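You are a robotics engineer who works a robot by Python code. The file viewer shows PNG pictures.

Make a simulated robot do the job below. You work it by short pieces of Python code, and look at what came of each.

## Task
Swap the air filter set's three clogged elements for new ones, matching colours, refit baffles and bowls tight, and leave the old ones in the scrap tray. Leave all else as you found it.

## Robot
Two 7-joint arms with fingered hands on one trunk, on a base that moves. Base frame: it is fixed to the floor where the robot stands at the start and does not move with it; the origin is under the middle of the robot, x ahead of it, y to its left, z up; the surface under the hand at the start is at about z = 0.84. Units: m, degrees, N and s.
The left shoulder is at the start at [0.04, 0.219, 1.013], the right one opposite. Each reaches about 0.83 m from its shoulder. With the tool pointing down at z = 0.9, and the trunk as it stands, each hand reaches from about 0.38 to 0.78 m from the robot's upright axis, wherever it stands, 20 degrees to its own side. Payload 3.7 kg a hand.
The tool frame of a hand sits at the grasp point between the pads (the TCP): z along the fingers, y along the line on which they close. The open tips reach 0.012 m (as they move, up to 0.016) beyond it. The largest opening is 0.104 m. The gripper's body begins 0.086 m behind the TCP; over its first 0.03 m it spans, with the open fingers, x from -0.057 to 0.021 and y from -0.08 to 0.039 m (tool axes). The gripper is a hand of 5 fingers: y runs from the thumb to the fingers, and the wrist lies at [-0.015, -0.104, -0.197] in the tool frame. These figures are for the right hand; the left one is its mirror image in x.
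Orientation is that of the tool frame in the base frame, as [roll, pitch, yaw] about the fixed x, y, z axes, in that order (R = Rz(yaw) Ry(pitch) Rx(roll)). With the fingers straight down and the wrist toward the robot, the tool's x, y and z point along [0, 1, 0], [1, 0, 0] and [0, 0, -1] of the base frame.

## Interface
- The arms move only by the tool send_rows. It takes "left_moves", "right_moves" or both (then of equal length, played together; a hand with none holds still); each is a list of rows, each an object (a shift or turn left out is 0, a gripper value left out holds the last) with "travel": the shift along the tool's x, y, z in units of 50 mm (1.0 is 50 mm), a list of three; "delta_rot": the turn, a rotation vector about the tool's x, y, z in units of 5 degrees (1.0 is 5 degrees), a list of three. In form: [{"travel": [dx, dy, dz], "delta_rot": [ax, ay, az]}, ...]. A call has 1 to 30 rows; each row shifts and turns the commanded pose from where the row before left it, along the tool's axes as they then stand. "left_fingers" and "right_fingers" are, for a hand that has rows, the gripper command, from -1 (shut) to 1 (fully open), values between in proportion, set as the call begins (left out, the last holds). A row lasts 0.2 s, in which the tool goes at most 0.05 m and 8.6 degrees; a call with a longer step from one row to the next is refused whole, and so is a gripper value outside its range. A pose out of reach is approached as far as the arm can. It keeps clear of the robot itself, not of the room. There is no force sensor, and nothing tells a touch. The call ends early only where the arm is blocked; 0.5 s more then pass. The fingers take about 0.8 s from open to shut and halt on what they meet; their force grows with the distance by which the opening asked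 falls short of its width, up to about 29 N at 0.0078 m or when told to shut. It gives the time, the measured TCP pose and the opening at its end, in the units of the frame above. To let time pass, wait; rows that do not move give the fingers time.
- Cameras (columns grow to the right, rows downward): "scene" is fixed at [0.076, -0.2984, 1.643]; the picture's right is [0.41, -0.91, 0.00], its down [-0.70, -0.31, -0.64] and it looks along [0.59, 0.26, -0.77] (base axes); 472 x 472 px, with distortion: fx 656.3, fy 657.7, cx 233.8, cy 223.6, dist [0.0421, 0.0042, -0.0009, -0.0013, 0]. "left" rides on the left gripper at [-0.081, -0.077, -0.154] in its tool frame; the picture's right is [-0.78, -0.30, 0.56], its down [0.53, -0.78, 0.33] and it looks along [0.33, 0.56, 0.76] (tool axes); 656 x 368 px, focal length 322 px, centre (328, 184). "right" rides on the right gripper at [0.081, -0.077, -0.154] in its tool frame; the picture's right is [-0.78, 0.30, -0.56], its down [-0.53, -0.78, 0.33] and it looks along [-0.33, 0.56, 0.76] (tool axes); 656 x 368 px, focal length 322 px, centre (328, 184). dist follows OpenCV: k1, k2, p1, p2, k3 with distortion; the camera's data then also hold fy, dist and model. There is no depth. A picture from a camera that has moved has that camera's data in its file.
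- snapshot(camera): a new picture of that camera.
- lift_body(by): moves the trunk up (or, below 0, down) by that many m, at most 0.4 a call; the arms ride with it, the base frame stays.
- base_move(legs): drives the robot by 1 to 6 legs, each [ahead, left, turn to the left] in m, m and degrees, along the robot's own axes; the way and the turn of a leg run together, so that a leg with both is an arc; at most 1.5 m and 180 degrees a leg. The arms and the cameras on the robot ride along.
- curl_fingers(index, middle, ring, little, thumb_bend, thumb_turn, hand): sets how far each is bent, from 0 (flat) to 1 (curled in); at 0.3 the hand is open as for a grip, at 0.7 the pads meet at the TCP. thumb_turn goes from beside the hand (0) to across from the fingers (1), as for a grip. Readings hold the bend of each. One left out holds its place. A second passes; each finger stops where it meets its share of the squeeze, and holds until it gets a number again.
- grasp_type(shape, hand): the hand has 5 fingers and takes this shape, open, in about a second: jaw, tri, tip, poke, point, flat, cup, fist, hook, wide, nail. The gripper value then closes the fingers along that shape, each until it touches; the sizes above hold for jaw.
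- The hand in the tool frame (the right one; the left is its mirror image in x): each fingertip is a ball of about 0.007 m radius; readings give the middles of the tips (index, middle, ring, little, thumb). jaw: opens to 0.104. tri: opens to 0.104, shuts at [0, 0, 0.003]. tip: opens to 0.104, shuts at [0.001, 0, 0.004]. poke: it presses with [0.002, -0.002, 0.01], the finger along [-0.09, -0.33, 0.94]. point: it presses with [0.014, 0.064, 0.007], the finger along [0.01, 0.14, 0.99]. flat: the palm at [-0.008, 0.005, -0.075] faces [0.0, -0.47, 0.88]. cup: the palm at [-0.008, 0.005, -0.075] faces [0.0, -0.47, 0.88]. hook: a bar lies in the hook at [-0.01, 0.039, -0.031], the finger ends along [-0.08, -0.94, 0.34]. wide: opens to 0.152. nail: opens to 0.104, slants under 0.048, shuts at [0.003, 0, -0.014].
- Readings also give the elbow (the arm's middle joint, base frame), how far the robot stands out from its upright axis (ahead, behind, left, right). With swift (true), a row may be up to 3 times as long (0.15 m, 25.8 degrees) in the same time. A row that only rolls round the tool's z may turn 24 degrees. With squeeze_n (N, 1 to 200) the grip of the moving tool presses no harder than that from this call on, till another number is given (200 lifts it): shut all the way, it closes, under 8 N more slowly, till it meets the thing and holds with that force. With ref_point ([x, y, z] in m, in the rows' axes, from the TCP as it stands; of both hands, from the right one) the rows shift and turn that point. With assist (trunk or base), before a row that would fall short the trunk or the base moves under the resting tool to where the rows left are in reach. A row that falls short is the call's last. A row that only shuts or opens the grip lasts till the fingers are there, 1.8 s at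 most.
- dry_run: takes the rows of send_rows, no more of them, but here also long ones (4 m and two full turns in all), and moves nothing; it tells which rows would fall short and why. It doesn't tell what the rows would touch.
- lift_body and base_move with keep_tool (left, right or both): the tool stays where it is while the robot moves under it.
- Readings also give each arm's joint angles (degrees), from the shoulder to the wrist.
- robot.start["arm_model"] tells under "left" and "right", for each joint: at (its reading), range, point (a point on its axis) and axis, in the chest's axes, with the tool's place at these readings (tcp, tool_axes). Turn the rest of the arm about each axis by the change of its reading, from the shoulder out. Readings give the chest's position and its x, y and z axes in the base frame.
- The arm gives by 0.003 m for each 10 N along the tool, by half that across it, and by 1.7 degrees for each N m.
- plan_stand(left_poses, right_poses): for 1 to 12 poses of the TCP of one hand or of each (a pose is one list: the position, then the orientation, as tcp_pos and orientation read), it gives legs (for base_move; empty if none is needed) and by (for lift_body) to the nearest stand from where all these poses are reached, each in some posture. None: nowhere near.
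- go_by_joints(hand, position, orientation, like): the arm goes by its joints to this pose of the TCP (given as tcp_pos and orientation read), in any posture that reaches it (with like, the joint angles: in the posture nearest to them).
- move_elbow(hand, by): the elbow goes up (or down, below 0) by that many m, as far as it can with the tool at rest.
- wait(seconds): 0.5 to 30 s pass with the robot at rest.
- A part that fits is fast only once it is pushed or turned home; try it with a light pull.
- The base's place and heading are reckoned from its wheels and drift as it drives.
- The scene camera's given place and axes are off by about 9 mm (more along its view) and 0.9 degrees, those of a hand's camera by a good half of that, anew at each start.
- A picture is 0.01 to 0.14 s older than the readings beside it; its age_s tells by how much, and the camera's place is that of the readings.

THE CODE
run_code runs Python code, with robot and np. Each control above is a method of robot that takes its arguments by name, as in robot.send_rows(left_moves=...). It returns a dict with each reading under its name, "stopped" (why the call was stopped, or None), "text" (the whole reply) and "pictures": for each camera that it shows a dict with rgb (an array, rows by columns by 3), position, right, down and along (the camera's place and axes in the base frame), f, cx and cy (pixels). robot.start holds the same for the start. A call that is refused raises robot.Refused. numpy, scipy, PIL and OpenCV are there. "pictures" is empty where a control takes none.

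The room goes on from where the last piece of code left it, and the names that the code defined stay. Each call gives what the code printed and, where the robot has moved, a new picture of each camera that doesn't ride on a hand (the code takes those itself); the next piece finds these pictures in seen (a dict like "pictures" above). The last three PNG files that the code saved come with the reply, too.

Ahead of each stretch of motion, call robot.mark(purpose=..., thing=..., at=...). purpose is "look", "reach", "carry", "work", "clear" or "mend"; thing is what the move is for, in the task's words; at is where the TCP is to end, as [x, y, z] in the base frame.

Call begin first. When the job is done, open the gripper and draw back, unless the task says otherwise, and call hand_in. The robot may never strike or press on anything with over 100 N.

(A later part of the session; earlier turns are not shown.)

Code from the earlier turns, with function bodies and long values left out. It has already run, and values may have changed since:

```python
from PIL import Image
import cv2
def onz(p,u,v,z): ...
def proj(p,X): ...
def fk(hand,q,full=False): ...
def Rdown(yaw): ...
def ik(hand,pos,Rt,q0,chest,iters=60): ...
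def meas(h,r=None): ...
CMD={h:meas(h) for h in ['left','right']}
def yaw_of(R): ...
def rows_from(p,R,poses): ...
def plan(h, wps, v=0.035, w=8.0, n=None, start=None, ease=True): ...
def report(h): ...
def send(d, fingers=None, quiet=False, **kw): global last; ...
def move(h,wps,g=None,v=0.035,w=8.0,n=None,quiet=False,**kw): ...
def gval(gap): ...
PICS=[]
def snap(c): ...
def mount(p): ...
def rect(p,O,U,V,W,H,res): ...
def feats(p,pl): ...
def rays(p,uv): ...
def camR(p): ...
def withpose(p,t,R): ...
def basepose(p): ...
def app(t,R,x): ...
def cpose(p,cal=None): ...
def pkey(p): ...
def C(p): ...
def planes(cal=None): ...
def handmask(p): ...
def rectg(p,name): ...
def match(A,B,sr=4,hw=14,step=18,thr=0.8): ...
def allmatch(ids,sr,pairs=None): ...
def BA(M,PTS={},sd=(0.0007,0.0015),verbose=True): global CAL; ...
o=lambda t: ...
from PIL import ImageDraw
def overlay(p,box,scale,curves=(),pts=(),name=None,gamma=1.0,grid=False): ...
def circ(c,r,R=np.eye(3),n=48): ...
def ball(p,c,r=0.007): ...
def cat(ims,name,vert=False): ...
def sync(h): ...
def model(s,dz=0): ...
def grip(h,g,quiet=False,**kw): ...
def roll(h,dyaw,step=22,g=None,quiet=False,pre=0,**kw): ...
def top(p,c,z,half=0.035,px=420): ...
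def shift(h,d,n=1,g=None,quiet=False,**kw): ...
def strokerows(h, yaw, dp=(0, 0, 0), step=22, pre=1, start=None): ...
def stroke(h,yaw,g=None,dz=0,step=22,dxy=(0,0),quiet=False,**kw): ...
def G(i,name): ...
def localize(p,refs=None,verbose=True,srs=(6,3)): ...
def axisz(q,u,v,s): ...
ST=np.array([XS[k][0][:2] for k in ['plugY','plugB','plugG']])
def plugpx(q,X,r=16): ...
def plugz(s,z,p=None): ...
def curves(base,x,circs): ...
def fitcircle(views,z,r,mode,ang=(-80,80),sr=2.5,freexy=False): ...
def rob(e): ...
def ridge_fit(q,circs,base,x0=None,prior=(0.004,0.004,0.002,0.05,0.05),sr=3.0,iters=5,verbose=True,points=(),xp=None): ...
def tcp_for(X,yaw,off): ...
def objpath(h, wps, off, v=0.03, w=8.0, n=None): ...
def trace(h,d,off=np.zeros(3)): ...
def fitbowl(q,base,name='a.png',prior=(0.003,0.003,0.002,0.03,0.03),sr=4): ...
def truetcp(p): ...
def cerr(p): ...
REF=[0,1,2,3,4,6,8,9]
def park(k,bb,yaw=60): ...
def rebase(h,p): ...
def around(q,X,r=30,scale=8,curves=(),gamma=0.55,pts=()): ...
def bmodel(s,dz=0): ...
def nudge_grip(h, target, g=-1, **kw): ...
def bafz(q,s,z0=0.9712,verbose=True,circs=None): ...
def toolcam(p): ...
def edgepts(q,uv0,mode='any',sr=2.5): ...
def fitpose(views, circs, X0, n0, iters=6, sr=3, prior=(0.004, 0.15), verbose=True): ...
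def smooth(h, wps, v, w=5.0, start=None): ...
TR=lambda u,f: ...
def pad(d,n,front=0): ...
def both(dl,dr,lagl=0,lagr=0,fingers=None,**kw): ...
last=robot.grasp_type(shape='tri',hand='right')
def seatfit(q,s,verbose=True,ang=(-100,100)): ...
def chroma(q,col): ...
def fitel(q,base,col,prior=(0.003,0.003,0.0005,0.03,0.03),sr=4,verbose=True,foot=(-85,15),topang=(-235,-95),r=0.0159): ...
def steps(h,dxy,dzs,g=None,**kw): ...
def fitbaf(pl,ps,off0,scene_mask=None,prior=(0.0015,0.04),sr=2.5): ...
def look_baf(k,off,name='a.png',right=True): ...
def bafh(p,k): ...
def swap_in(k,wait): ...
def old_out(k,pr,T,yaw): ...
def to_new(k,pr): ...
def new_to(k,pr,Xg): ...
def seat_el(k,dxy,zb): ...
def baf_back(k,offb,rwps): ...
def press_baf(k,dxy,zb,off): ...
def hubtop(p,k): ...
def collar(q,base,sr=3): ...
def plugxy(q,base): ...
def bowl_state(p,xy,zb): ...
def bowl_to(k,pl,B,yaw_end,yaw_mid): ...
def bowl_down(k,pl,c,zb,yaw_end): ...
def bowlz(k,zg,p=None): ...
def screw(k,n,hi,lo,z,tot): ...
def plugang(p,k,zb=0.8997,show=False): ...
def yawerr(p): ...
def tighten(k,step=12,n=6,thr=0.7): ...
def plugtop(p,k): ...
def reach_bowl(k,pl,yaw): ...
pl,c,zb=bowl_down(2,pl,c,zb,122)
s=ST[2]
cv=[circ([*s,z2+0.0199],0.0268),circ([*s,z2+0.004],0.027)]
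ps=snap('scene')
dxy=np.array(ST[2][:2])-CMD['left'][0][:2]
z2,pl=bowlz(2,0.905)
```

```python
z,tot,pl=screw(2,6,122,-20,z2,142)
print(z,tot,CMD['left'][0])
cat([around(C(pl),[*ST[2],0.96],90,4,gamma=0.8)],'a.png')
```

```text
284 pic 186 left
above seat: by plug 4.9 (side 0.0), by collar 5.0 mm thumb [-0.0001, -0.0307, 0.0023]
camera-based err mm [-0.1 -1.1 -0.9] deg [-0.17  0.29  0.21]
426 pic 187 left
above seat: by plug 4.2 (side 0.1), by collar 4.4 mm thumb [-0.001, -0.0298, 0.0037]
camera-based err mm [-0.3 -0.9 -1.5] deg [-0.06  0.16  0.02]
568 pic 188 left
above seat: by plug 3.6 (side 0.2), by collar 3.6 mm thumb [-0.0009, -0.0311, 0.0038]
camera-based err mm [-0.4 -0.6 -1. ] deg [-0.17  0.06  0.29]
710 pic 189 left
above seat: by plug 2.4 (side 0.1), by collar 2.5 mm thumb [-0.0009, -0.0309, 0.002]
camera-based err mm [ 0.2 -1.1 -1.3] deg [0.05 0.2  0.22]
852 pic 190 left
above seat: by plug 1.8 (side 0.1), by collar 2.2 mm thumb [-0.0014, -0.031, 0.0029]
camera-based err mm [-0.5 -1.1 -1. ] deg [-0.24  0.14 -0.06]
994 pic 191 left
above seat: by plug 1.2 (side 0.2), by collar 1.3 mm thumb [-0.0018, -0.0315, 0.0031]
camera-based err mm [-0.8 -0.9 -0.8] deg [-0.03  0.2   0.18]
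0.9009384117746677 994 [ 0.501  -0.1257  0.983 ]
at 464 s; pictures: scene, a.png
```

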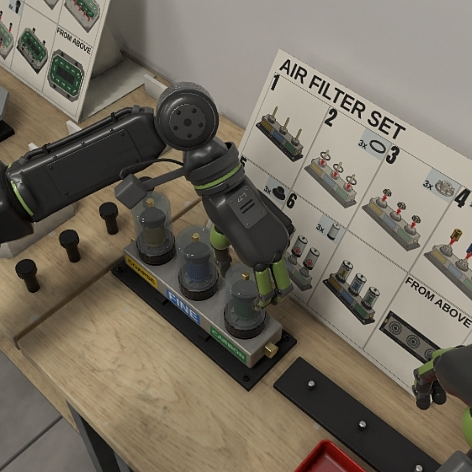

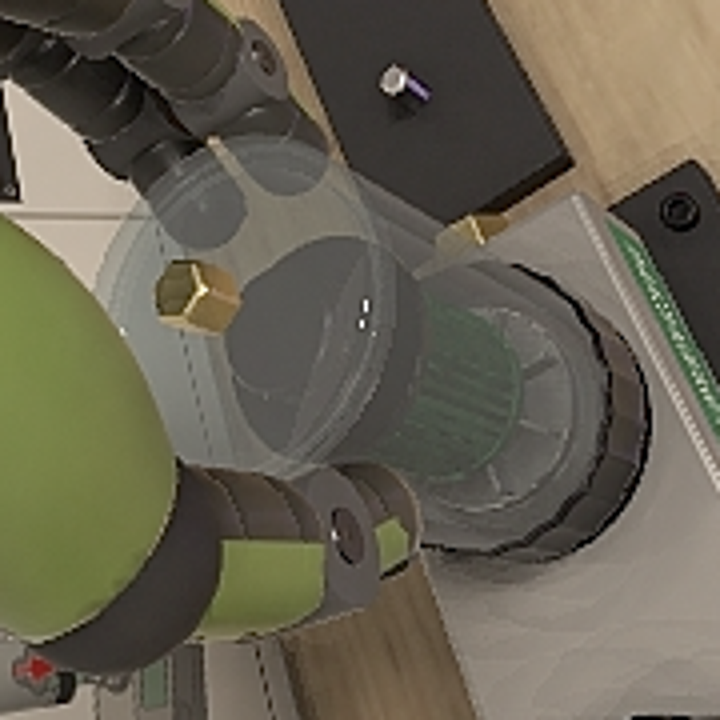

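```python
stroke('left',120,g=gval(0.064),quiet=True)
stroke('left',50,g=-1,dz=-0.0004,squeeze_n=29,step=16,quiet=True)
z,pl=bowlz(2,0.9);cerr(pl)
y0,e0=tighten(2,step=12,n=5,thr=0.7)
```

```text
pic 192 left
above seat: by plug 0.4 (side 0.1), by collar 0.6 mm thumb [0.0, -0.0295, 0.0029]
camera-based err mm [-0.1 -1.  -1.1] deg [-0.06 -0.15  0.14]
pic 193 left
yaw 38 give 0.12 [ 0.4 -0.2  0. ] [-8.7  9.8  0. ] None
pic 194 left
yaw 26 give -0.06 [ 0.6  0.1 -0. ] [-9.7  9.8 -1. ] None
pic 195 left
yaw 14 give 0.27 [1.2 0.1 0.1] [-8.2 10.8 -4.6] None
pic 196 left
yaw 2 give 0.71 [ 1.7 -0.2  0.1] [-8.1 10.8 -5.9] None
at 473 s; pictures: scene, a.png
```

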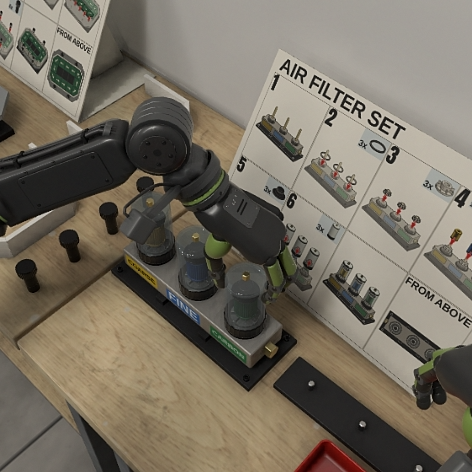

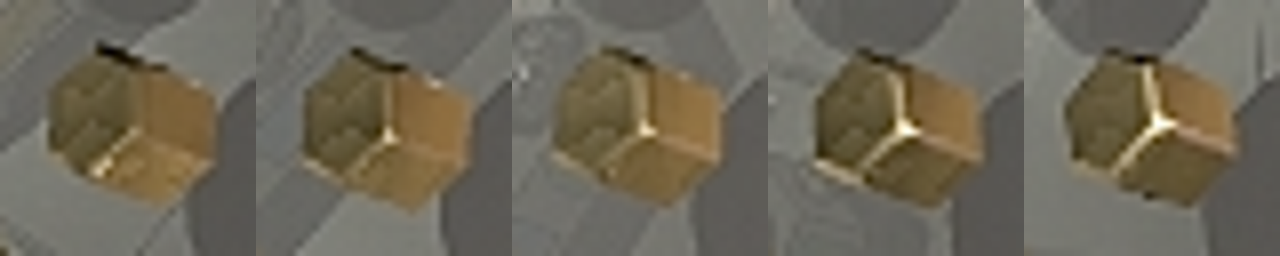

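```python
ims=[around(C(PICS[-1]),[*ST[2],1.003],16,8,gamma=0.8)]
roll('left',-8,4.1,quiet=True);p=snap('left');localize(p,refs=REF+[21,31,33,42],verbose=False);y,e=yawerr(p)
print('yaw',round(yaw_of(CMD['left'][1])),'give %.2f'%(y-y0),(e-e0).round(1),np.array(last['left_fingertips'])*1000,last['stopped'])
ims.append(around(C(p),[*ST[2],1.003],16,8,gamma=0.8))
cat(ims,'a.png')
cat([around(C(p),[*ST[2],0.96],90,4,gamma=0.8)],'b.png')
```

```text
pic 197 left
yaw -6 give 1.01 [ 0.6 -0.2 -0. ] [[ -9.1  28.1   3.3]
 [  8.9  27.4   3.3]
 [ 25.3  -5.1 -66.4]
 [ 37.4  -4.9 -71.2]
 [ -2.8 -30.6   2.9]] None
at 474 s; pictures: scene, a.png, b.png
```

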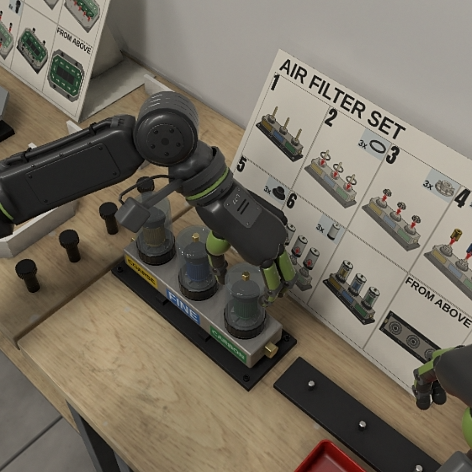

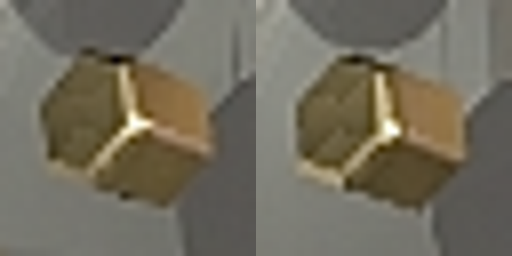

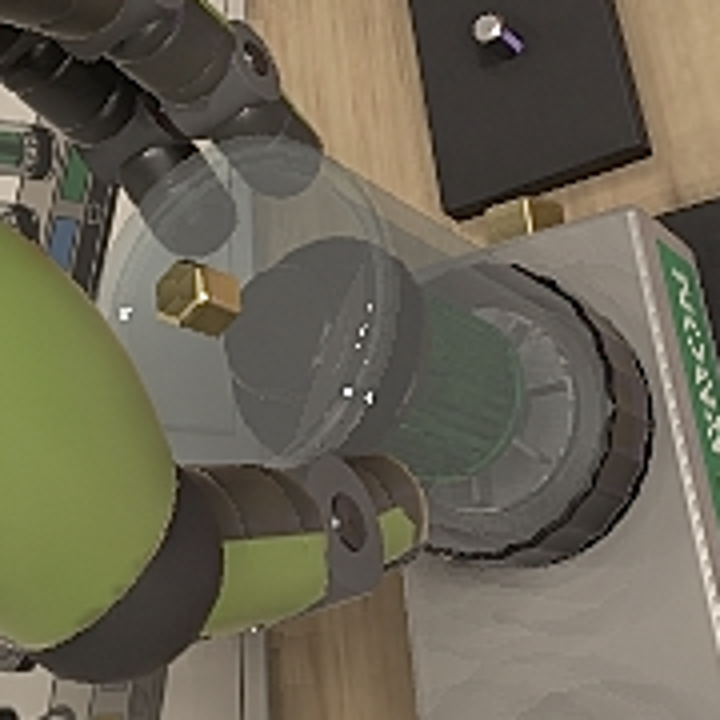

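```python
roll('left',-8,4.1,quiet=True);p=snap('left');localize(p,refs=REF+[21,31,33,42],verbose=False);y,e=yawerr(p)
print('yaw',round(yaw_of(CMD['left'][1])),'give %.2f'%(y-y0),(e-e0).round(1),np.array(last['left_fingertips'])*1000,last['stopped'])
ims.append(around(C(p),[*ST[2],1.003],16,8,gamma=0.8))
cat(ims,'a.png')
cat([around(C(p),[*ST[2],0.96],90,4,gamma=0.8)],'b.png')
```

```text
pic 198 left
yaw -14 give 1.27 [ 1.3 -0.3  0. ] [[ -9.1  28.1   3.3]
 [  8.9  27.4   3.3]
 [ 25.3  -5.1 -66.4]
 [ 37.4  -4.9 -71.2]
 [ -5.  -29.3   3. ]] None
at 475 s; pictures: scene, a.png, b.png
```

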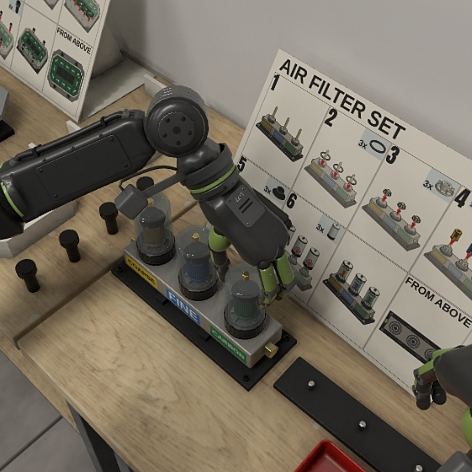

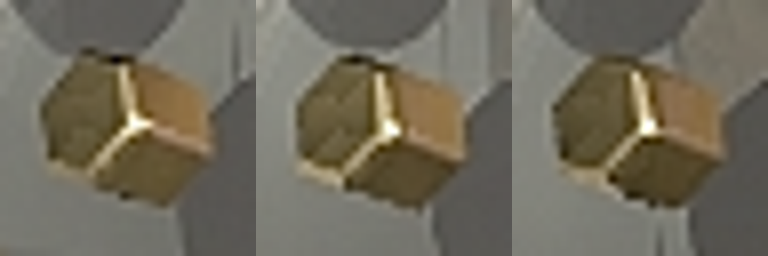

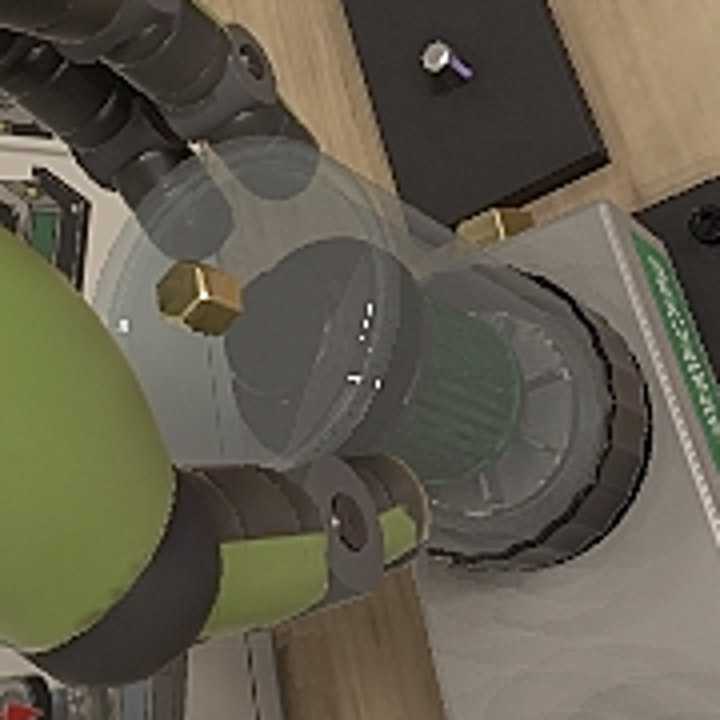

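```python
for i in list(range(138,177))+list(range(191,199)):
    p=PICS[i]
    if p['cam']!='left': continue
    t,R=truetcp(p)
    tp=p['tcp']
    print(i,t.round(4),'true yaw %.2f'%yaw_of(R),'read %.2f'%(yaw_of(tp[1]) if np.shape(tp[1])==(3,3) else np.nan),np.array(p['tips'])[[0,1,4],0]*1000)
```

```text
138 [0.44   0.0775 0.9253] true yaw 70.08 read 70.10 [-9.   7.9  0.4]
139 [0.439  0.0769 0.9221] true yaw 70.10 read 70.10 [-9.7  9.1 -0.4]
140 [0.558  0.0367 1.0794] true yaw 120.40 read 120.40 [-9.3  8.6  0. ]
142 [0.5593 0.0374 0.9985] true yaw 150.55 read 150.60 [-9.3  8.6 -0.9]
144 [0.5594 0.0366 0.9886] true yaw 150.57 read 150.60 [-8.6  8.6 -1. ]
145 [0.5595 0.0352 0.9878] true yaw -14.89 read -15.00 [-7.6  8.6  0.2]
146 [0.5599 0.0347 0.9859] true yaw -14.90 read -15.00 [-9.3  8.4  2.3]
147 [0.56   0.0353 0.9847] true yaw -14.77 read -14.90 [-8.6 10.2  1.2]
148 [0.5605 0.0351 0.9845] true yaw -14.77 read -14.80 [-8.8  9.1  1.8]
149 [0.5602 0.0353 0.9829] true yaw -14.91 read -14.90 [-9.4  9.6  1.1]
150 [0.5599 0.0351 0.9825] true yaw -14.72 read -14.70 [-9.   9.5  1.1]
151 [0.5603 0.0371 0.9823] true yaw 70.37 read 70.40 [-8.9  8.5 -0.6]
152 [0.5609 0.0377 0.9821] true yaw 58.45 read 58.50 [-8.9  9.2 -2.2]
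153 [0.5623 0.038  0.9822] true yaw 47.22 read 47.20 [-7.5  9.3 -4.2]
154 [0.5614 0.0368 0.9822] true yaw 39.40 read 39.40 [-7.5 10.2 -1.3]
155 [0.5623 0.0372 0.9821] true yaw 31.93 read 31.90 [-7.5 10.2 -1.3]
156 [0.5634 0.0374 0.9818] true yaw 24.14 read 24.10 [-7.5 10.1 -1.3]
157 [0.5586 0.0355 0.982 ] true yaw 22.25 read 22.30 [-9.2  9.  -0.1]
158 [ 0.4124 -0.0036  0.9213] true yaw 70.33 read 70.30 [-9.2  9.  -0.1]
159 [ 0.4127 -0.0026  0.9227] true yaw 70.32 read 70.30 [-8.4  8.7 -0.2]
160 [ 0.5299 -0.0441  1.0821] true yaw 115.47 read 115.50 [-8.4  8.7 -0.2]
162 [ 0.5295 -0.0428  0.9987] true yaw 148.31 read 148.30 [-8.4  8.7 -1.3]
164 [ 0.5301 -0.0438  0.9888] true yaw 148.22 read 148.20 [-8.4  8.4 -0.9]
165 [ 0.53   -0.0449  0.9881] true yaw -19.80 read -19.70 [-8.4  9.4  2.3]
166 [ 0.5314 -0.0456  0.9855] true yaw -19.78 read -19.80 [-8.9  8.8  1.8]
167 [ 0.5307 -0.0453  0.9844] true yaw -19.70 read -19.70 [-9.9  7.   1.4]
168 [ 0.5312 -0.0458  0.9838] true yaw -19.91 read -19.90 [-9.3  9.3  1.9]
169 [ 0.5322 -0.0458  0.9837] true yaw -19.67 read -19.70 [-8.7  8.5  1. ]
170 [ 0.5307 -0.0445  0.9819] true yaw -19.89 read -19.80 [-8.9  9.6  2.3]
171 [ 0.5313 -0.042   0.9819] true yaw 70.54 read 70.50 [-8.2  9.1  0.1]
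172 [ 0.5322 -0.0413  0.9819] true yaw 58.49 read 58.50 [-9.4  9.1 -0.8]
173 [ 0.533  -0.0413  0.9819] true yaw 46.79 read 46.90 [-9.4  9.1 -2.1]
174 [ 0.5344 -0.0411  0.9819] true yaw 35.30 read 35.40 [-9.4  9.1 -4.9]
175 [ 0.5361 -0.0407  0.9816] true yaw 28.02 read 27.90 [-7.5 10.2 -5. ]
176 [ 0.5296 -0.0431  0.9816] true yaw 26.39 read 26.40 [-7.8  9.2 -0.5]
191 [ 0.5003 -0.1266  0.9822] true yaw -19.82 read -19.80 [-8.6  9.7 -1.8]
192 [ 0.5009 -0.1267  0.9815] true yaw 50.14 read 50.20 [-8.7  9.8  0. ]
193 [ 0.5013 -0.1269  0.9816] true yaw 38.25 read 38.20 [-8.7  9.8  0. ]
194 [ 0.5015 -0.1266  0.9815] true yaw 26.08 read 26.00 [-9.7  9.8 -1. ]
195 [ 0.5021 -0.1266  0.9816] true yaw 14.41 read 14.40 [-8.2 10.8 -4.6]
196 [ 0.5026 -0.1269  0.9817] true yaw 2.85 read 2.70 [-8.1 10.8 -5.9]
197 [ 0.5015 -0.1269  0.9815] true yaw -4.86 read -4.90 [-9.1  8.9 -2.8]
198 [ 0.5022 -0.127   0.9816] true yaw -12.59 read -12.60 [-9.1  8.9 -5. ]
at 475 s; pictures: none, as the robot has not moved
```

```python
from scipy.ndimage import map_coordinates, gaussian_filter
from scipy.optimize import minimize
def hexfit(i,k,r=None,zt=1.0072,h=0.008):
    p=PICS[i];q=C(p);u,v,_=plugpx(q,[*ST[k],1.003]);c=onz(q,u,v,1.0029)[:2]
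    a=np.asarray(p['rgb']).astype(float)
    S=6;x0,y0=int(u)-20,int(v)-20
    b=cv2.resize(a[y0:y0+40,x0:x0+40],None,fx=S,fy=S,interpolation=cv2.INTER_CUBIC)
    chroma=gaussian_filter((b[...,0]-b[...,2])/(b[...,0]+b[...,2]+10),2);lum=gaussian_filter(np.log(b.mean(2).clip(1)+10),2)
    G=[np.gradient(chroma),np.gradient(lum)]
    cam=np.array(q['position'])
    def edges(x):
        cx,cy,th,r,zt=x
        A=np.radians(th)+np.arange(7)*np.pi/3
        T=np.c_[cx+r*np.cos(A),cy+r*np.sin(A),np.full(7,zt)];B=T-[0,0,h]
        E=[(T[j],T[j+1]) for j in range(6)]
        vis=[np.dot([np.cos(A[j]+np.pi/6),np.sin(A[j]+np.pi/6)],(cam-(T[j]+T[j+1])/2)[:2])>0 for j in range(6)]
        for j in range(6):
            if vis[j]: E.append((B[j],B[j+1]))
            if vis[j] or vis[j-1]: E.append((T[j],B[j]))
        return E
    def score(x):
        s=0
        for P,Q in edges(x):
            uv=(proj(q,np.array([P,Q]))-[x0,y0])*S-0.5;d=uv[1]-uv[0];L=np.linalg.norm(d);n=np.array([-d[1],d[0]])/L
            pts=uv[0]+np.linspace(0.12,0.88,9)[:,None]*d
            for (gy,gx),w in zip(G,(2.5,1)):
                g=map_coordinates(gx,pts[:,::-1].T,order=1)*n[0]+map_coordinates(gy,pts[:,::-1].T,order=1)*n[1]
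                s+=w*np.sqrt(np.abs(g)+1e-4).mean()*L/50
        return s
    best=None
    for th in range(0,60,10):
        f=lambda y:-score([c[0]+y[0]*1e-3,c[1]+y[1]*1e-3,th+y[2]*10,HR+y[3]*1e-4,zt])+0.01*y[3]**2
        o=minimize(f,np.zeros(4),method='Nelder-Mead',options=dict(initial_simplex=np.vstack([np.zeros(4),0.4*np.eye(4)]),xatol=0.01,fatol=1e-4))
        if best is None or o.fun<best[0]: best=(o.fun,[c[0]+o.x[0]*1e-3,c[1]+o.x[1]*1e-3,(th+o.x[2]*10)%60,HR+o.x[3]*1e-4,zt])
    x=best[1];cv=[P+np.linspace(0,1,6)[:,None]*(Q-P) for P,Q in edges(x)]
    return x,overlay(q,(x0+4,y0+4,x0+36,y0+36),7,cv,gamma=0.8)
HR=0.0046
rows=[]
for k,ids in [(0,range(151,158)),(1,range(171,177)),(2,range(192,199))]:
    ims=[]
    for i in ids:
        x,im=hexfit(i,k);ims.append(im);print(k,i,'hand %.1f'%yaw_of(truetcp(PICS[i])[1]),'hex %.1f'%x[2],'r %.2f'%(x[3]*1000))
    rows.append(cat(ims,'tmp.png'))
cat(rows,'a.png',vert=True)
import os;os.remove('tmp.png')
```

```text
0 151 hand 70.4 hex 44.1 r 4.62
0 152 hand 58.4 hex 38.5 r 4.79
0 153 hand 47.2 hex 34.2 r 4.77
0 154 hand 39.4 hex 21.6 r 4.70
0 155 hand 31.9 hex 17.5 r 4.76
0 156 hand 24.1 hex 16.7 r 4.73
0 157 hand 22.2 hex 18.0 r 4.77
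1 171 hand 70.5 hex 30.3 r 4.92
1 172 hand 58.5 hex 28.7 r 4.79
1 173 hand 46.8 hex 19.4 r 4.84
1 174 hand 35.3 hex 18.1 r 4.72
1 175 hand 28.0 hex 13.7 r 4.69
1 176 hand 26.4 hex 13.4 r 4.69
2 192 hand 50.1 hex 59.8 r 4.82
2 193 hand 38.3 hex 43.5 r 4.70
2 194 hand 26.1 hex 33.4 r 4.74
2 195 hand 14.4 hex 24.2 r 4.61
2 196 hand 2.8 hex 14.5 r 4.73
2 197 hand -4.9 hex 6.0 r 4.70
2 198 hand -12.6 hex 2.2 r 4.61
at 475 s; pictures: a.png
```

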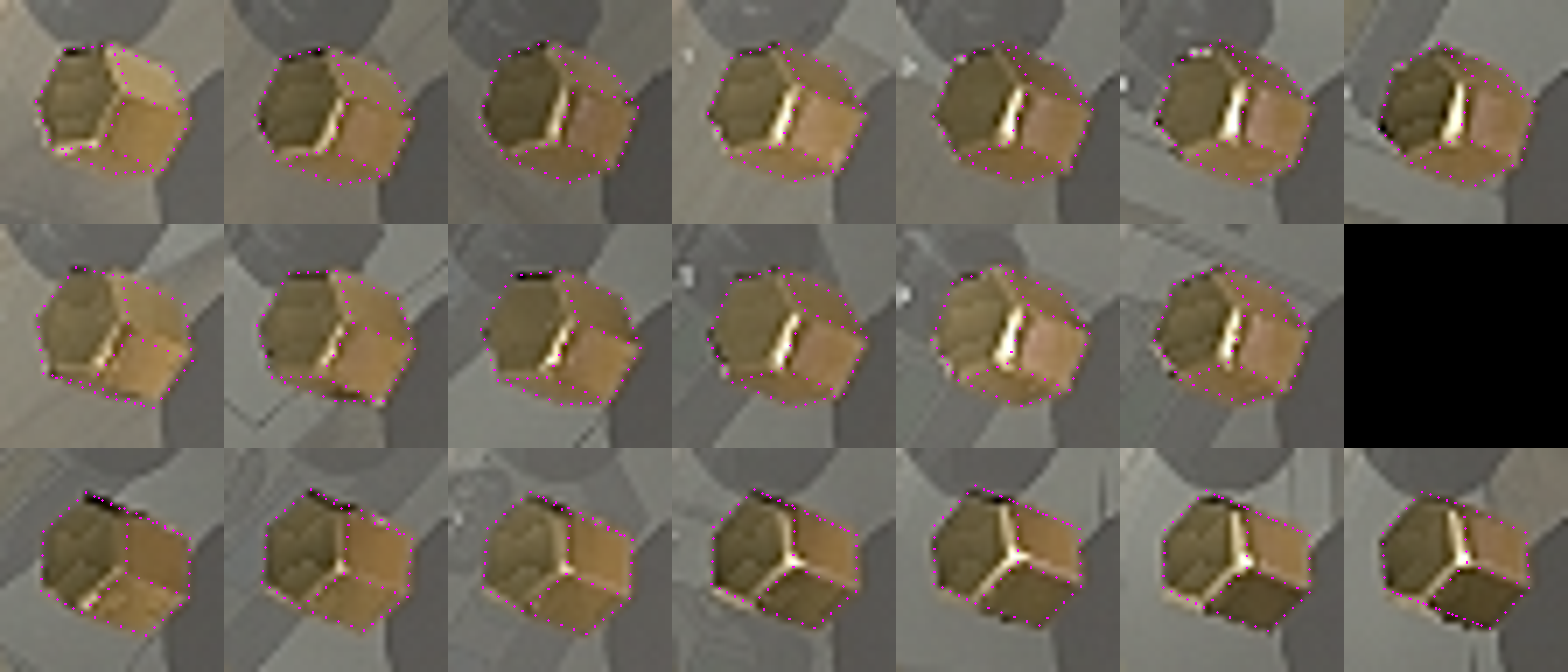

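```python
t=robot.dry_run(left_moves=[{'delta_rot':[0,0,0.8]}]*2)['text'];print(t,last['left_joint angles'])
if t.startswith('every'):
    roll('left',-8,4.1,quiet=True);p=snap('left');localize(p,refs=REF+[21,31,33,42],verbose=False);y,e=yawerr(p)
    x,im=hexfit(p['id'],2)
    print('yaw',round(yaw_of(CMD['left'][1])),'give %.2f'%(y-y0),'hex %.1f'%x[2],(e-e0).round(1),np.array(last['left_fingertips'])*1000,last['stopped'])
    cat([hexfit(198,2)[1],im,around(C(p),[*ST[2],0.96],90,3,gamma=0.8)],'a.png')
```

```text
every row is in reach
left fingertips at the last pose, as now bent (base frame): [[0.483, -0.15, 0.978], [0.5, -0.156, 0.979], [0.527, -0.132, 1.048], [0.538, -0.136, 1.053], [0.509, -0.098, 0.979]] [101.9, -3.3, -73.3, 48.1, 115.8, -83.9, -46.5]
pic 199 left
yaw -22 give 1.40 hex 56.9 [ 0.4 -0.3  0.1] [[ -7.7  28.    3.8]
 [  8.9  27.4   3.3]
 [ 25.3  -5.1 -66.4]
 [ 37.4  -4.9 -71.2]
 [ -5.  -29.3   3. ]] None
at 476 s; pictures: scene, a.png
```

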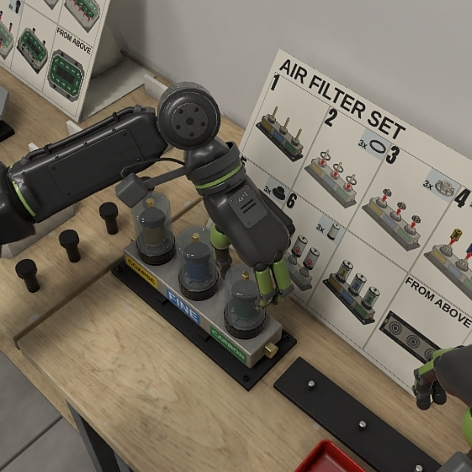

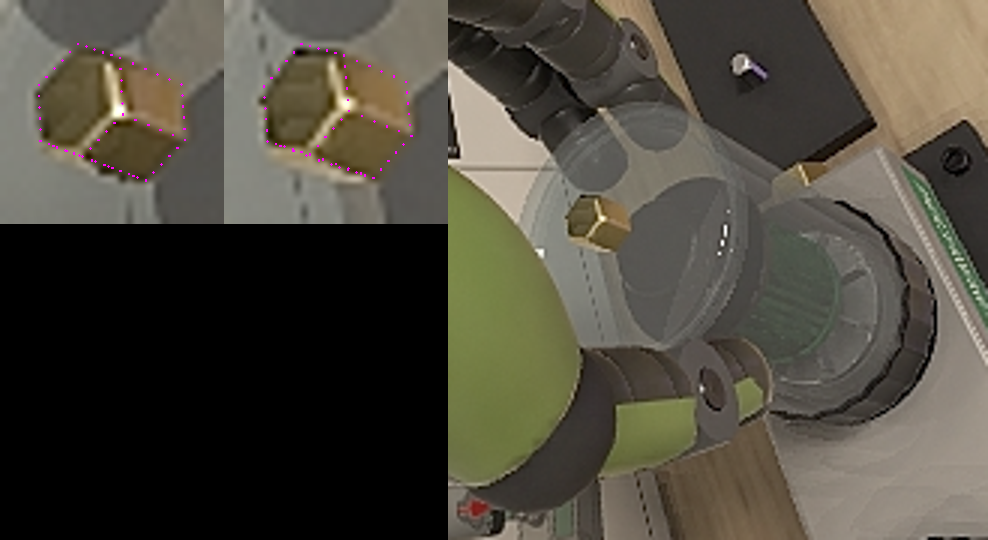

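```python
def unwrap(i,k,a0,a1,zb=0.8997,r=0.0272):
    q=C(PICS[i]);A=np.radians(np.arange(a0,a1,0.125));Z=np.arange(0.024,-0.001,-0.0002)+zb
    AA,ZZ=np.meshgrid(A,Z);X=np.stack([ST[k][0]+r*np.cos(AA),ST[k][1]+r*np.sin(AA),ZZ],-1)
    uv=proj(q,X.reshape(-1,3)).reshape(*AA.shape,2).astype(np.float32)-0.5
    a=cv2.remap(np.asarray(q['rgb']).astype(np.uint8),uv[...,0],uv[...,1],cv2.INTER_CUBIC)
    return a
def camaz(i,k):
    d=np.array(C(PICS[i])['position'])[:2]-ST[k][:2];return np.degrees(np.arctan2(d[1],d[0]))
for k,ids,nm in [(0,range(151,158),'a.png'),(1,range(171,177),'b.png'),(2,range(192,200),'c.png')]:
    az=[camaz(i,k) for i in ids];az=np.degrees(np.unwrap(np.radians(az)));print(np.round(az))
    m=round((az[-1]+az[len(az)//2])/2/10)*10;ims=[]
    for i in ids:
        a=unwrap(i,k,m-80,m+80);im=Image.fromarray((255*(np.clip(a/130.,0,1))**0.8).astype(np.uint8));d=ImageDraw.Draw(im)
        for t in range(0,160,10): d.line([t*8,0,t*8,8],fill=(255,0,0))
        d.text((3,10),str(i),fill=(255,255,0));ims.append(im)
    cat(ims,nm,vert=True);print(k,m-80)
```

```text
[-157. -169. -180. -188. -196. -204. -204.]
0 -280
[-157. -169. -181. -193. -201. -201.]
1 -280
[-176. -188. -200. -212. -223. -231. -240. -247.]
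2 -320
at 476 s; pictures: a.png, b.png, c.png
```

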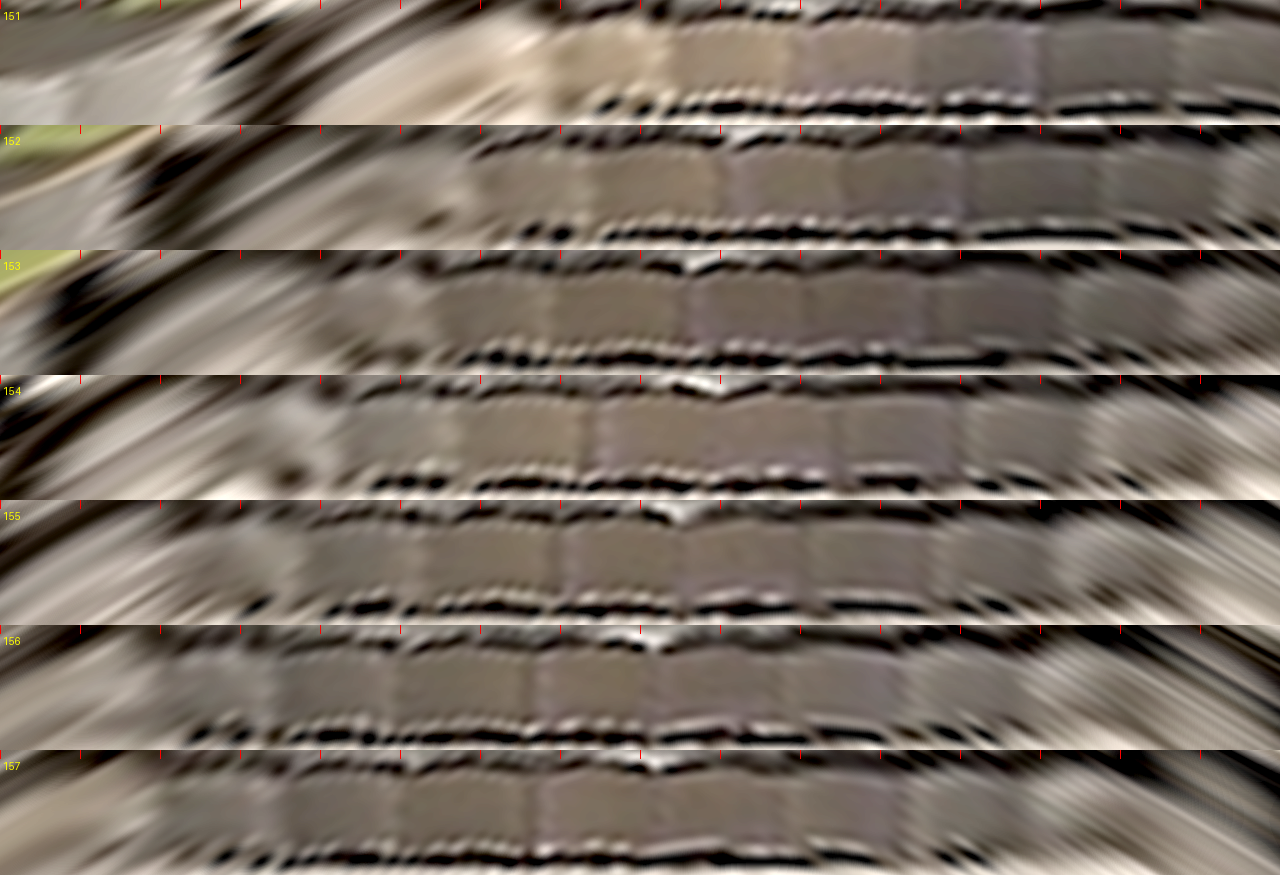

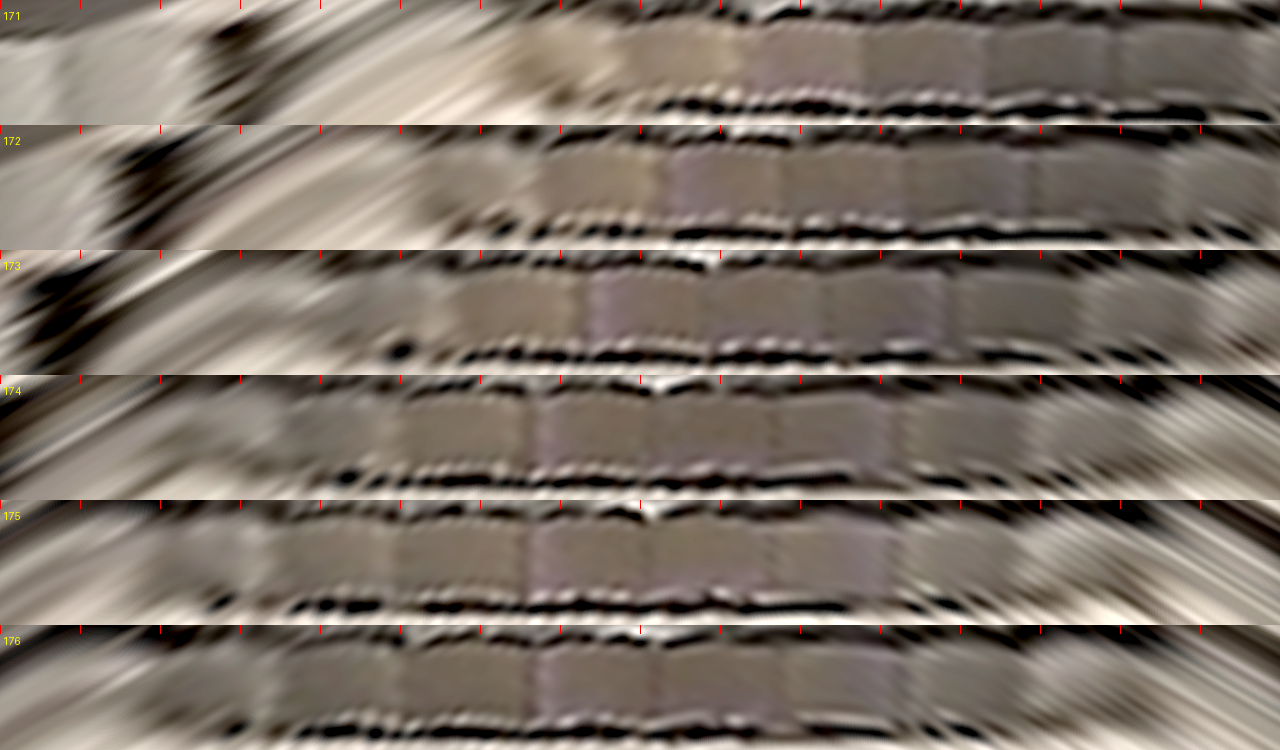

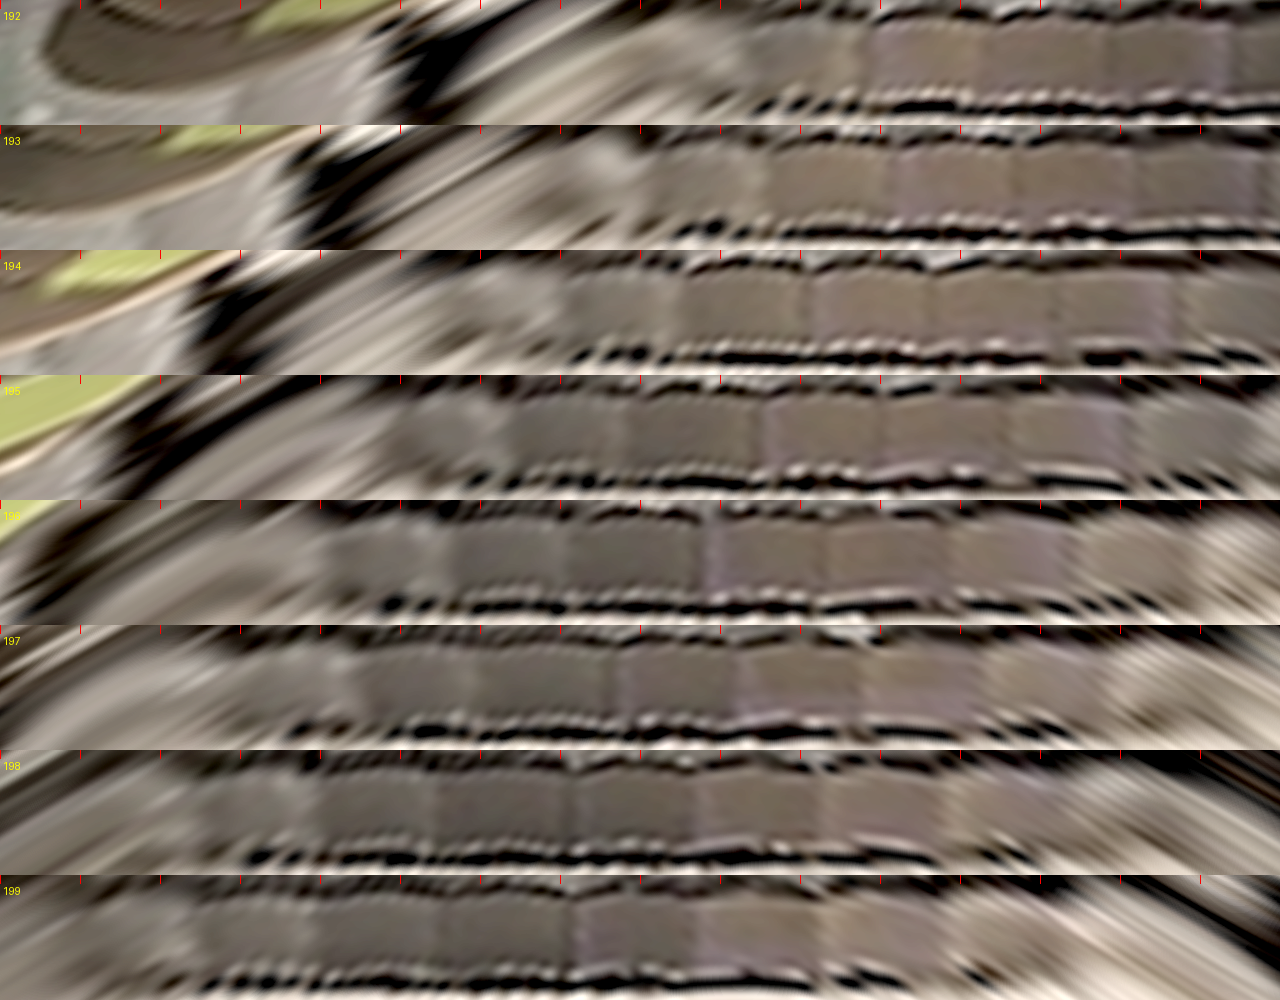

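```python
def phase(i,k,zb=0.8997):
    az=camaz(i,k);a0=round(az)-45
    a=unwrap(i,k,a0,a0+90,zb).astype(float).mean(2)[35:85].mean(0)
    g=np.abs(np.gradient(gaussian_filter(np.log(a),5)));A=a0+np.arange(len(g))*0.125
    g=np.sqrt(g);g=g-gaussian_filter(g,60)
    z=(g*np.hanning(len(g))*np.exp(1j*np.radians(A*24))).sum()
    return (np.degrees(np.angle(z))/24)%15,abs(z)
for i in range(0,50):
    p=PICS[i]
    if p['cam']!='left': continue
    t,R=truetcp(p);d=[np.linalg.norm(t[:2]-s[:2]) for s in ST];k=int(np.argmin(d))
    if d[k]<0.01: print(i,'k',k,t.round(4),'yaw %.1f'%yaw_of(R),'read %.1f'%yaw_of(p['tcp'][1]),np.array(p['tips'])[[0,1,4],1]*1000)
```

```text
6 k 0 [0.5608 0.0363 0.9833] yaw 5.2 read 5.1 [ 41.1  40.5 -41. ]
7 k 0 [0.5609 0.0361 0.9833] yaw 5.2 read 5.1 [ 29.2  28.1 -29. ]
8 k 0 [0.5613 0.0364 0.9836] yaw 35.5 read 35.6 [ 28.5  28.1 -29.1]
9 k 0 [0.5603 0.0361 0.9844] yaw 160.3 read 160.3 [ 28.5  28.1 -30.1]
10 k 0 [0.5598 0.0364 0.9844] yaw 160.4 read 160.4 [ 28.5  28.1 -29.9]
11 k 0 [0.5605 0.0366 0.9862] yaw 145.4 read 145.5 [ 27.5  27.1 -30. ]
12 k 0 [0.56   0.0366 0.9867] yaw 145.2 read 145.2 [ 28.5  27.5 -29.9]
13 k 0 [0.5589 0.0361 0.987 ] yaw 145.3 read 145.3 [ 28.4  27.2 -30.1]
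14 k 0 [0.5608 0.0364 0.9891] yaw 145.2 read 145.2 [ 26.9  26.3 -30.5]
15 k 0 [0.5603 0.0365 0.9887] yaw 145.1 read 145.0 [ 27.2  27.6 -30. ]
16 k 0 [0.56   0.037  0.9906] yaw 145.2 read 145.2 [ 27.2  26.8 -30.4]
17 k 0 [0.5605 0.0362 0.9902] yaw 145.1 read 145.3 [ 26.9  27.1 -29.6]
18 k 0 [0.5622 0.036  0.9955] yaw 155.4 read 155.3 [ 29.8  26.8 -29.4]
23 k 1 [ 0.5309 -0.0456  0.9826] yaw -19.6 read -19.6 [ 40.5  40.1 -41.5]
24 k 1 [ 0.5313 -0.0449  0.9838] yaw 155.6 read 155.6 [ 26.8  27.5 -30.2]
25 k 1 [ 0.5312 -0.0448  0.9854] yaw 155.7 read 155.6 [ 27.5  28.9 -29.7]
26 k 1 [ 0.5307 -0.0437  0.9868] yaw 155.4 read 155.4 [ 27.9  27.4 -31.4]
27 k 1 [ 0.5307 -0.0446  0.9864] yaw 155.4 read 155.5 [ 28.2  28.1 -31. ]
28 k 1 [ 0.5324 -0.0451  0.9878] yaw 155.7 read 155.7 [ 27.1  27.  -30.9]
29 k 1 [ 0.5316 -0.0442  0.9889] yaw 155.4 read 155.4 [ 26.3  28.  -30.6]
30 k 1 [ 0.5315 -0.0453  0.9916] yaw 70.3 read 70.2 [ 27.6  27.  -30.7]
33 k 2 [ 0.5025 -0.1256  0.985 ] yaw -19.7 read -19.7 [ 41.5  40.8 -41. ]
34 k 2 [ 0.5004 -0.1243  0.9855] yaw 122.2 read 122.2 [ 27.2  27.8 -29.9]
35 k 2 [ 0.5014 -0.1257  0.9845] yaw 122.8 read 122.8 [ 28.3  29.5 -30. ]
36 k 2 [ 0.5013 -0.1257  0.9848] yaw 122.7 read 122.9 [ 29.4  29.5 -29.7]
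37 k 2 [ 0.5013 -0.1252  0.9863] yaw 122.8 read 122.9 [ 29.3  27.5 -31. ]
38 k 2 [ 0.5015 -0.1253  0.9865] yaw 122.5 read 122.6 [ 28.3  28.  -31.1]
39 k 2 [ 0.5018 -0.1256  0.987 ] yaw 122.5 read 122.5 [ 28.1  29.2 -31. ]
40 k 2 [ 0.5015 -0.1256  0.9869] yaw 122.2 read 122.4 [ 29.1  27.8 -31.2]
41 k 2 [ 0.5004 -0.1263  0.9909] yaw 122.3 read 122.3 [ 29.1  28.  -31.1]
45 k 2 [ 0.5001 -0.1267  0.9821] yaw -19.8 read -19.9 [ 26.6  27.  -29.2]
46 k 2 [ 0.5014 -0.125   0.9821] yaw -19.8 read -19.9 [ 11.9  13.3 -13.7]
47 k 2 [ 0.5062 -0.1215  0.9857] yaw 122.6 read 122.7 [9.8 1.8 4.4]
48 k 2 [ 0.5016 -0.1242  0.9829] yaw -19.8 read -19.7 [ 26.8  26.5 -28. ]
49 k 2 [ 0.5    -0.1256  0.976 ] yaw -19.6 read -19.6 [ 15.6  18.1 -16.3]
at 476 s; pictures: none, as the robot has not moved
```

```python
def bang(i,k):
    p=PICS[i];q=C(p)
    u,v,A=plugpx(q,[*ST[k],1.005]);z,lat=axisz(q,u,v,ST[k]);dz=z-1.0029
    ph,w=phase(i,k,0.8997+dz)
    # hex fit at this height
    global onz
    o=onz
    try:
        globals()['onz']=lambda q,u,v,zz:o(q,u,v,zz+dz)
        x,im=hexfit(i,k,zt=1.0072+dz)
    finally: globals()['onz']=o
    return dz*1000,ph,w,x[2],yaw_of(truetcp(p)[1])
for k,ids in [(0,[6,7,8,9,11,12,13,14,15,16,144,145,146,147,148,149,150,151,152,153,154,155,156,157]),(1,[23,24,25,26,27,28,29,164,165,166,167,168,169,170,171,172,173,174,175,176]),(2,[33,34,35,36,37,38,39,40,183,185,186,187,188,189,190,191,192,193,194,195,196,197,198,199])]:
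    for i in ids:
        try:
            r=bang(i,k);print(k,i,'dz %.1f facet %.1f (w %.1f) hex %.1f (mod15 diff %.1f) hand %.1f'%(r[0],r[1],r[2],r[3],(r[3]-r[1]+7.5)%15-7.5,r[4]))
        except Exception as e: print(k,i,'fail',e)
```

```text
0 6 dz -0.0 facet 10.7 (w 3.3) hex 35.6 (mod15 diff -5.1) hand 5.2
0 7 dz -0.0 facet 10.7 (w 4.1) hex 33.7 (mod15 diff -7.0) hand 5.2
0 8 dz 0.4 facet 10.4 (w 3.9) hex 11.6 (mod15 diff 1.1) hand 35.5
0 9 dz 1.1 facet 13.0 (w 3.9) hex 13.9 (mod15 diff 0.9) hand 160.3
0 11 dz 1.6 facet 10.3 (w 3.5) hex 40.6 (mod15 diff 0.3) hand 145.4
0 12 dz 2.4 facet 2.0 (w 3.8) hex 58.9 (mod15 diff -3.1) hand 145.2
0 13 dz 1.8 facet 1.6 (w 3.4) hex 3.9 (mod15 diff 2.2) hand 145.3
0 14 dz 3.1 facet 14.9 (w 3.8) hex 28.1 (mod15 diff -1.8) hand 145.2
0 15 dz 4.1 facet 13.1 (w 4.3) hex 56.4 (mod15 diff -1.7) hand 145.1
0 16 dz 4.8 facet 9.0 (w 3.1) hex 28.6 (mod15 diff 4.6) hand 145.2
0 144 dz 5.9 facet 8.9 (w 3.8) hex 38.4 (mod15 diff -0.5) hand 150.6
0 145 dz 5.1 facet 7.5 (w 4.4) hex 50.8 (mod15 diff -1.6) hand -14.9
0 146 dz 4.1 facet 2.2 (w 3.8) hex 56.4 (mod15 diff -5.7) hand -14.9
0 147 dz 3.3 facet 11.7 (w 4.2) hex 2.1 (mod15 diff 5.4) hand -14.8
0 148 dz 2.3 facet 5.6 (w 3.7) hex 14.0 (mod15 diff -6.6) hand -14.8
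0 149 dz 1.3 facet 13.5 (w 3.5) hex 32.8 (mod15 diff 4.3) hand -14.9
0 150 dz 0.2 facet 8.6 (w 4.7) hex 41.4 (mod15 diff 2.8) hand -14.7
0 151 dz 0.1 facet 14.7 (w 3.8) hex 44.5 (mod15 diff -0.2) hand 70.4
0 152 dz -0.0 facet 5.8 (w 4.3) hex 38.5 (mod15 diff 2.6) hand 58.4
0 153 dz -0.1 facet 1.2 (w 3.9) hex 34.2 (mod15 diff 3.1) hand 47.2
0 154 dz 0.1 facet 4.7 (w 3.6) hex 21.6 (mod15 diff 1.9) hand 39.4
0 155 dz -0.0 facet 0.7 (w 3.1) hex 17.5 (mod15 diff 1.8) hand 31.9
0 156 dz -0.5 facet 12.0 (w 3.0) hex 16.7 (mod15 diff 4.7) hand 24.1
0 157 dz -0.1 facet 12.2 (w 2.3) hex 18.2 (mod15 diff 6.1) hand 22.2
1 23 dz 0.2 facet 10.3 (w 4.3) hex 42.7 (mod15 diff 2.4) hand -19.6
1 24 dz 0.8 facet 3.3 (w 4.4) hex 35.7 (mod15 diff 2.4) hand 155.6
1 25 dz 1.8 facet 10.9 (w 2.8) hex 31.8 (mod15 diff 5.9) hand 155.7
1 26 dz 2.6 facet 11.6 (w 3.5) hex 11.6 (mod15 diff -0.1) hand 155.4
1 27 dz 3.6 facet 6.0 (w 3.4) hex 5.2 (mod15 diff -0.8) hand 155.4
1 28 dz 4.5 facet 13.8 (w 4.1) hex 59.0 (mod15 diff 0.2) hand 155.7
1 29 dz 5.4 facet 6.1 (w 2.7) hex 52.5 (mod15 diff 1.4) hand 155.4
1 164 dz 5.6 facet 13.3 (w 3.7) hex 28.4 (mod15 diff 0.0) hand 148.2
1 165 dz 5.5 facet 8.0 (w 4.1) hex 40.8 (mod15 diff 2.9) hand -19.8
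1 166 dz 4.4 facet 4.4 (w 3.7) hex 48.9 (mod15 diff -0.4) hand -19.8
1 167 dz 3.6 facet 0.5 (w 4.2) hex 58.1 (mod15 diff -2.5) hand -19.7
1 168 dz 2.6 facet 11.0 (w 4.4) hex 3.9 (mod15 diff -7.1) hand -19.9
1 169 dz 1.7 facet 5.9 (w 4.8) hex 27.1 (mod15 diff 6.2) hand -19.7
1 170 dz 0.7 facet 1.1 (w 4.3) hex 32.7 (mod15 diff 1.6) hand -19.9
1 171 dz -0.2 facet 8.3 (w 4.9) hex 32.5 (mod15 diff -5.8) hand 70.5
1 172 dz 0.0 facet 13.2 (w 3.9) hex 28.7 (mod15 diff 0.5) hand 58.5
1 173 dz 0.2 facet 3.1 (w 2.9) hex 19.4 (mod15 diff 1.3) hand 46.8
1 174 dz 0.3 facet 12.1 (w 3.7) hex 18.3 (mod15 diff 6.2) hand 35.3
1 175 dz 0.4 facet 11.3 (w 3.7) hex 13.4 (mod15 diff 2.1) hand 28.0
1 176 dz 0.1 facet 11.7 (w 4.3) hex 13.4 (mod15 diff 1.7) hand 26.4
2 33 dz 0.1 facet 10.5 (w 4.6) hex 45.8 (mod15 diff 5.3) hand -19.7
2 34 dz 0.5 facet 4.3 (w 2.9) hex 10.0 (mod15 diff 5.7) hand 122.2
2 35 dz 1.3 facet 10.7 (w 3.9) hex 21.9 (mod15 diff -3.8) hand 122.8
2 36 dz 2.1 facet 1.6 (w 2.8) hex 51.7 (mod15 diff 5.1) hand 122.7
2 37 dz 2.9 facet 9.5 (w 3.9) hex 8.3 (mod15 diff -1.2) hand 122.8
2 38 dz 3.7 facet 13.8 (w 4.1) hex 30.3 (mod15 diff 1.5) hand 122.5
2 39 dz 4.6 facet 6.7 (w 3.3) hex 51.3 (mod15 diff -0.4) hand 122.5
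2 40 dz 4.9 facet 13.6 (w 3.4) hex 12.8 (mod15 diff -0.8) hand 122.2
2 183 dz 5.8 facet 0.9 (w 3.9) hex 18.1 (mod15 diff 2.2) hand 122.1
2 185 dz 5.5 facet 11.2 (w 4.7) hex 2.4 (mod15 diff 6.2) hand -19.8
2 186 dz 4.6 facet 4.5 (w 4.1) hex 48.7 (mod15 diff -0.8) hand -19.8
2 187 dz 3.9 facet 14.6 (w 4.3) hex 34.4 (mod15 diff 4.8) hand -20.0
2 188 dz 3.3 facet 8.7 (w 4.5) hex 59.6 (mod15 diff 5.9) hand -19.7
2 189 dz 2.1 facet 5.9 (w 3.6) hex 48.7 (mod15 diff -2.2) hand -19.8
2 190 dz 1.5 facet 1.7 (w 4.4) hex 35.7 (mod15 diff 3.9) hand -20.1
2 191 dz 0.9 facet 9.7 (w 4.7) hex 1.3 (mod15 diff 6.6) hand -19.8
2 192 dz 0.1 facet 13.3 (w 3.3) hex 59.8 (mod15 diff 1.6) hand 50.1
2 193 dz -0.1 facet 1.9 (w 3.8) hex 43.6 (mod15 diff -3.4) hand 38.3
2 194 dz 0.1 facet 6.3 (w 3.1) hex 35.4 (mod15 diff -1.0) hand 26.1
2 195 dz 0.1 facet 15.0 (w 3.8) hex 24.2 (mod15 diff -5.8) hand 14.4
2 196 dz 0.4 facet 8.2 (w 3.8) hex 14.5 (mod15 diff 6.3) hand 2.8
2 197 dz 0.2 facet 12.4 (w 5.0) hex 6.0 (mod15 diff -6.4) hand -4.9
2 198 dz 0.2 facet 6.5 (w 4.3) hex 2.2 (mod15 diff -4.2) hand -12.6
2 199 dz 0.2 facet 6.1 (w 4.6) hex 56.9 (mod15 diff 5.8) hand -20.5
at 476 s; pictures: none, as the robot has not moved
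```

```python
robot.mark(purpose='clear',thing='carbon bowl',at=list(map(float,CMD['left'][0])))
grip('left',gval(0.066),quiet=True)
z,pl=bowlz(2,0.8997);cerr(pl)
print(phase(pl['id'],2))
for i,k in [(171,1),(174,1),(175,1),(176,1),(155,0),(156,0),(157,0),(198,2),(199,2),(pl['id'],2)]:
    q=C(PICS[i]);u,v,A=plugpx(q,[*ST[k],1.003]);print(i,((onz(q,u,v,1.0029)[:2]-ST[k][:2])*1000).round(2))
cat([around(C(pl),[*ST[2],0.96],90,4,gamma=0.8)],'a.png')
```

```text
pic 200 left
above seat: by plug 0.4 (side 0.2), by collar 0.5 mm thumb [0.0006, -0.0409, 0.0032]
camera-based err mm [ 0.2 -1.2 -0.4] deg [-0.03  0.22  0.28]
(np.float64(7.1717481665269736), np.float64(4.895886326581131))
171 [ 0.03 -0.58]
174 [ 0.23 -0.16]
175 [ 0.27 -0.2 ]
176 [ 0.09 -0.05]
155 [0.03 0.13]
156 [-0.39  0.28]
157 [-0.04  0.1 ]
198 [-0.04 -0.19]
199 [-0.07 -0.18]
200 [-0.11 -0.14]
at 478 s; pictures: scene, a.png
```

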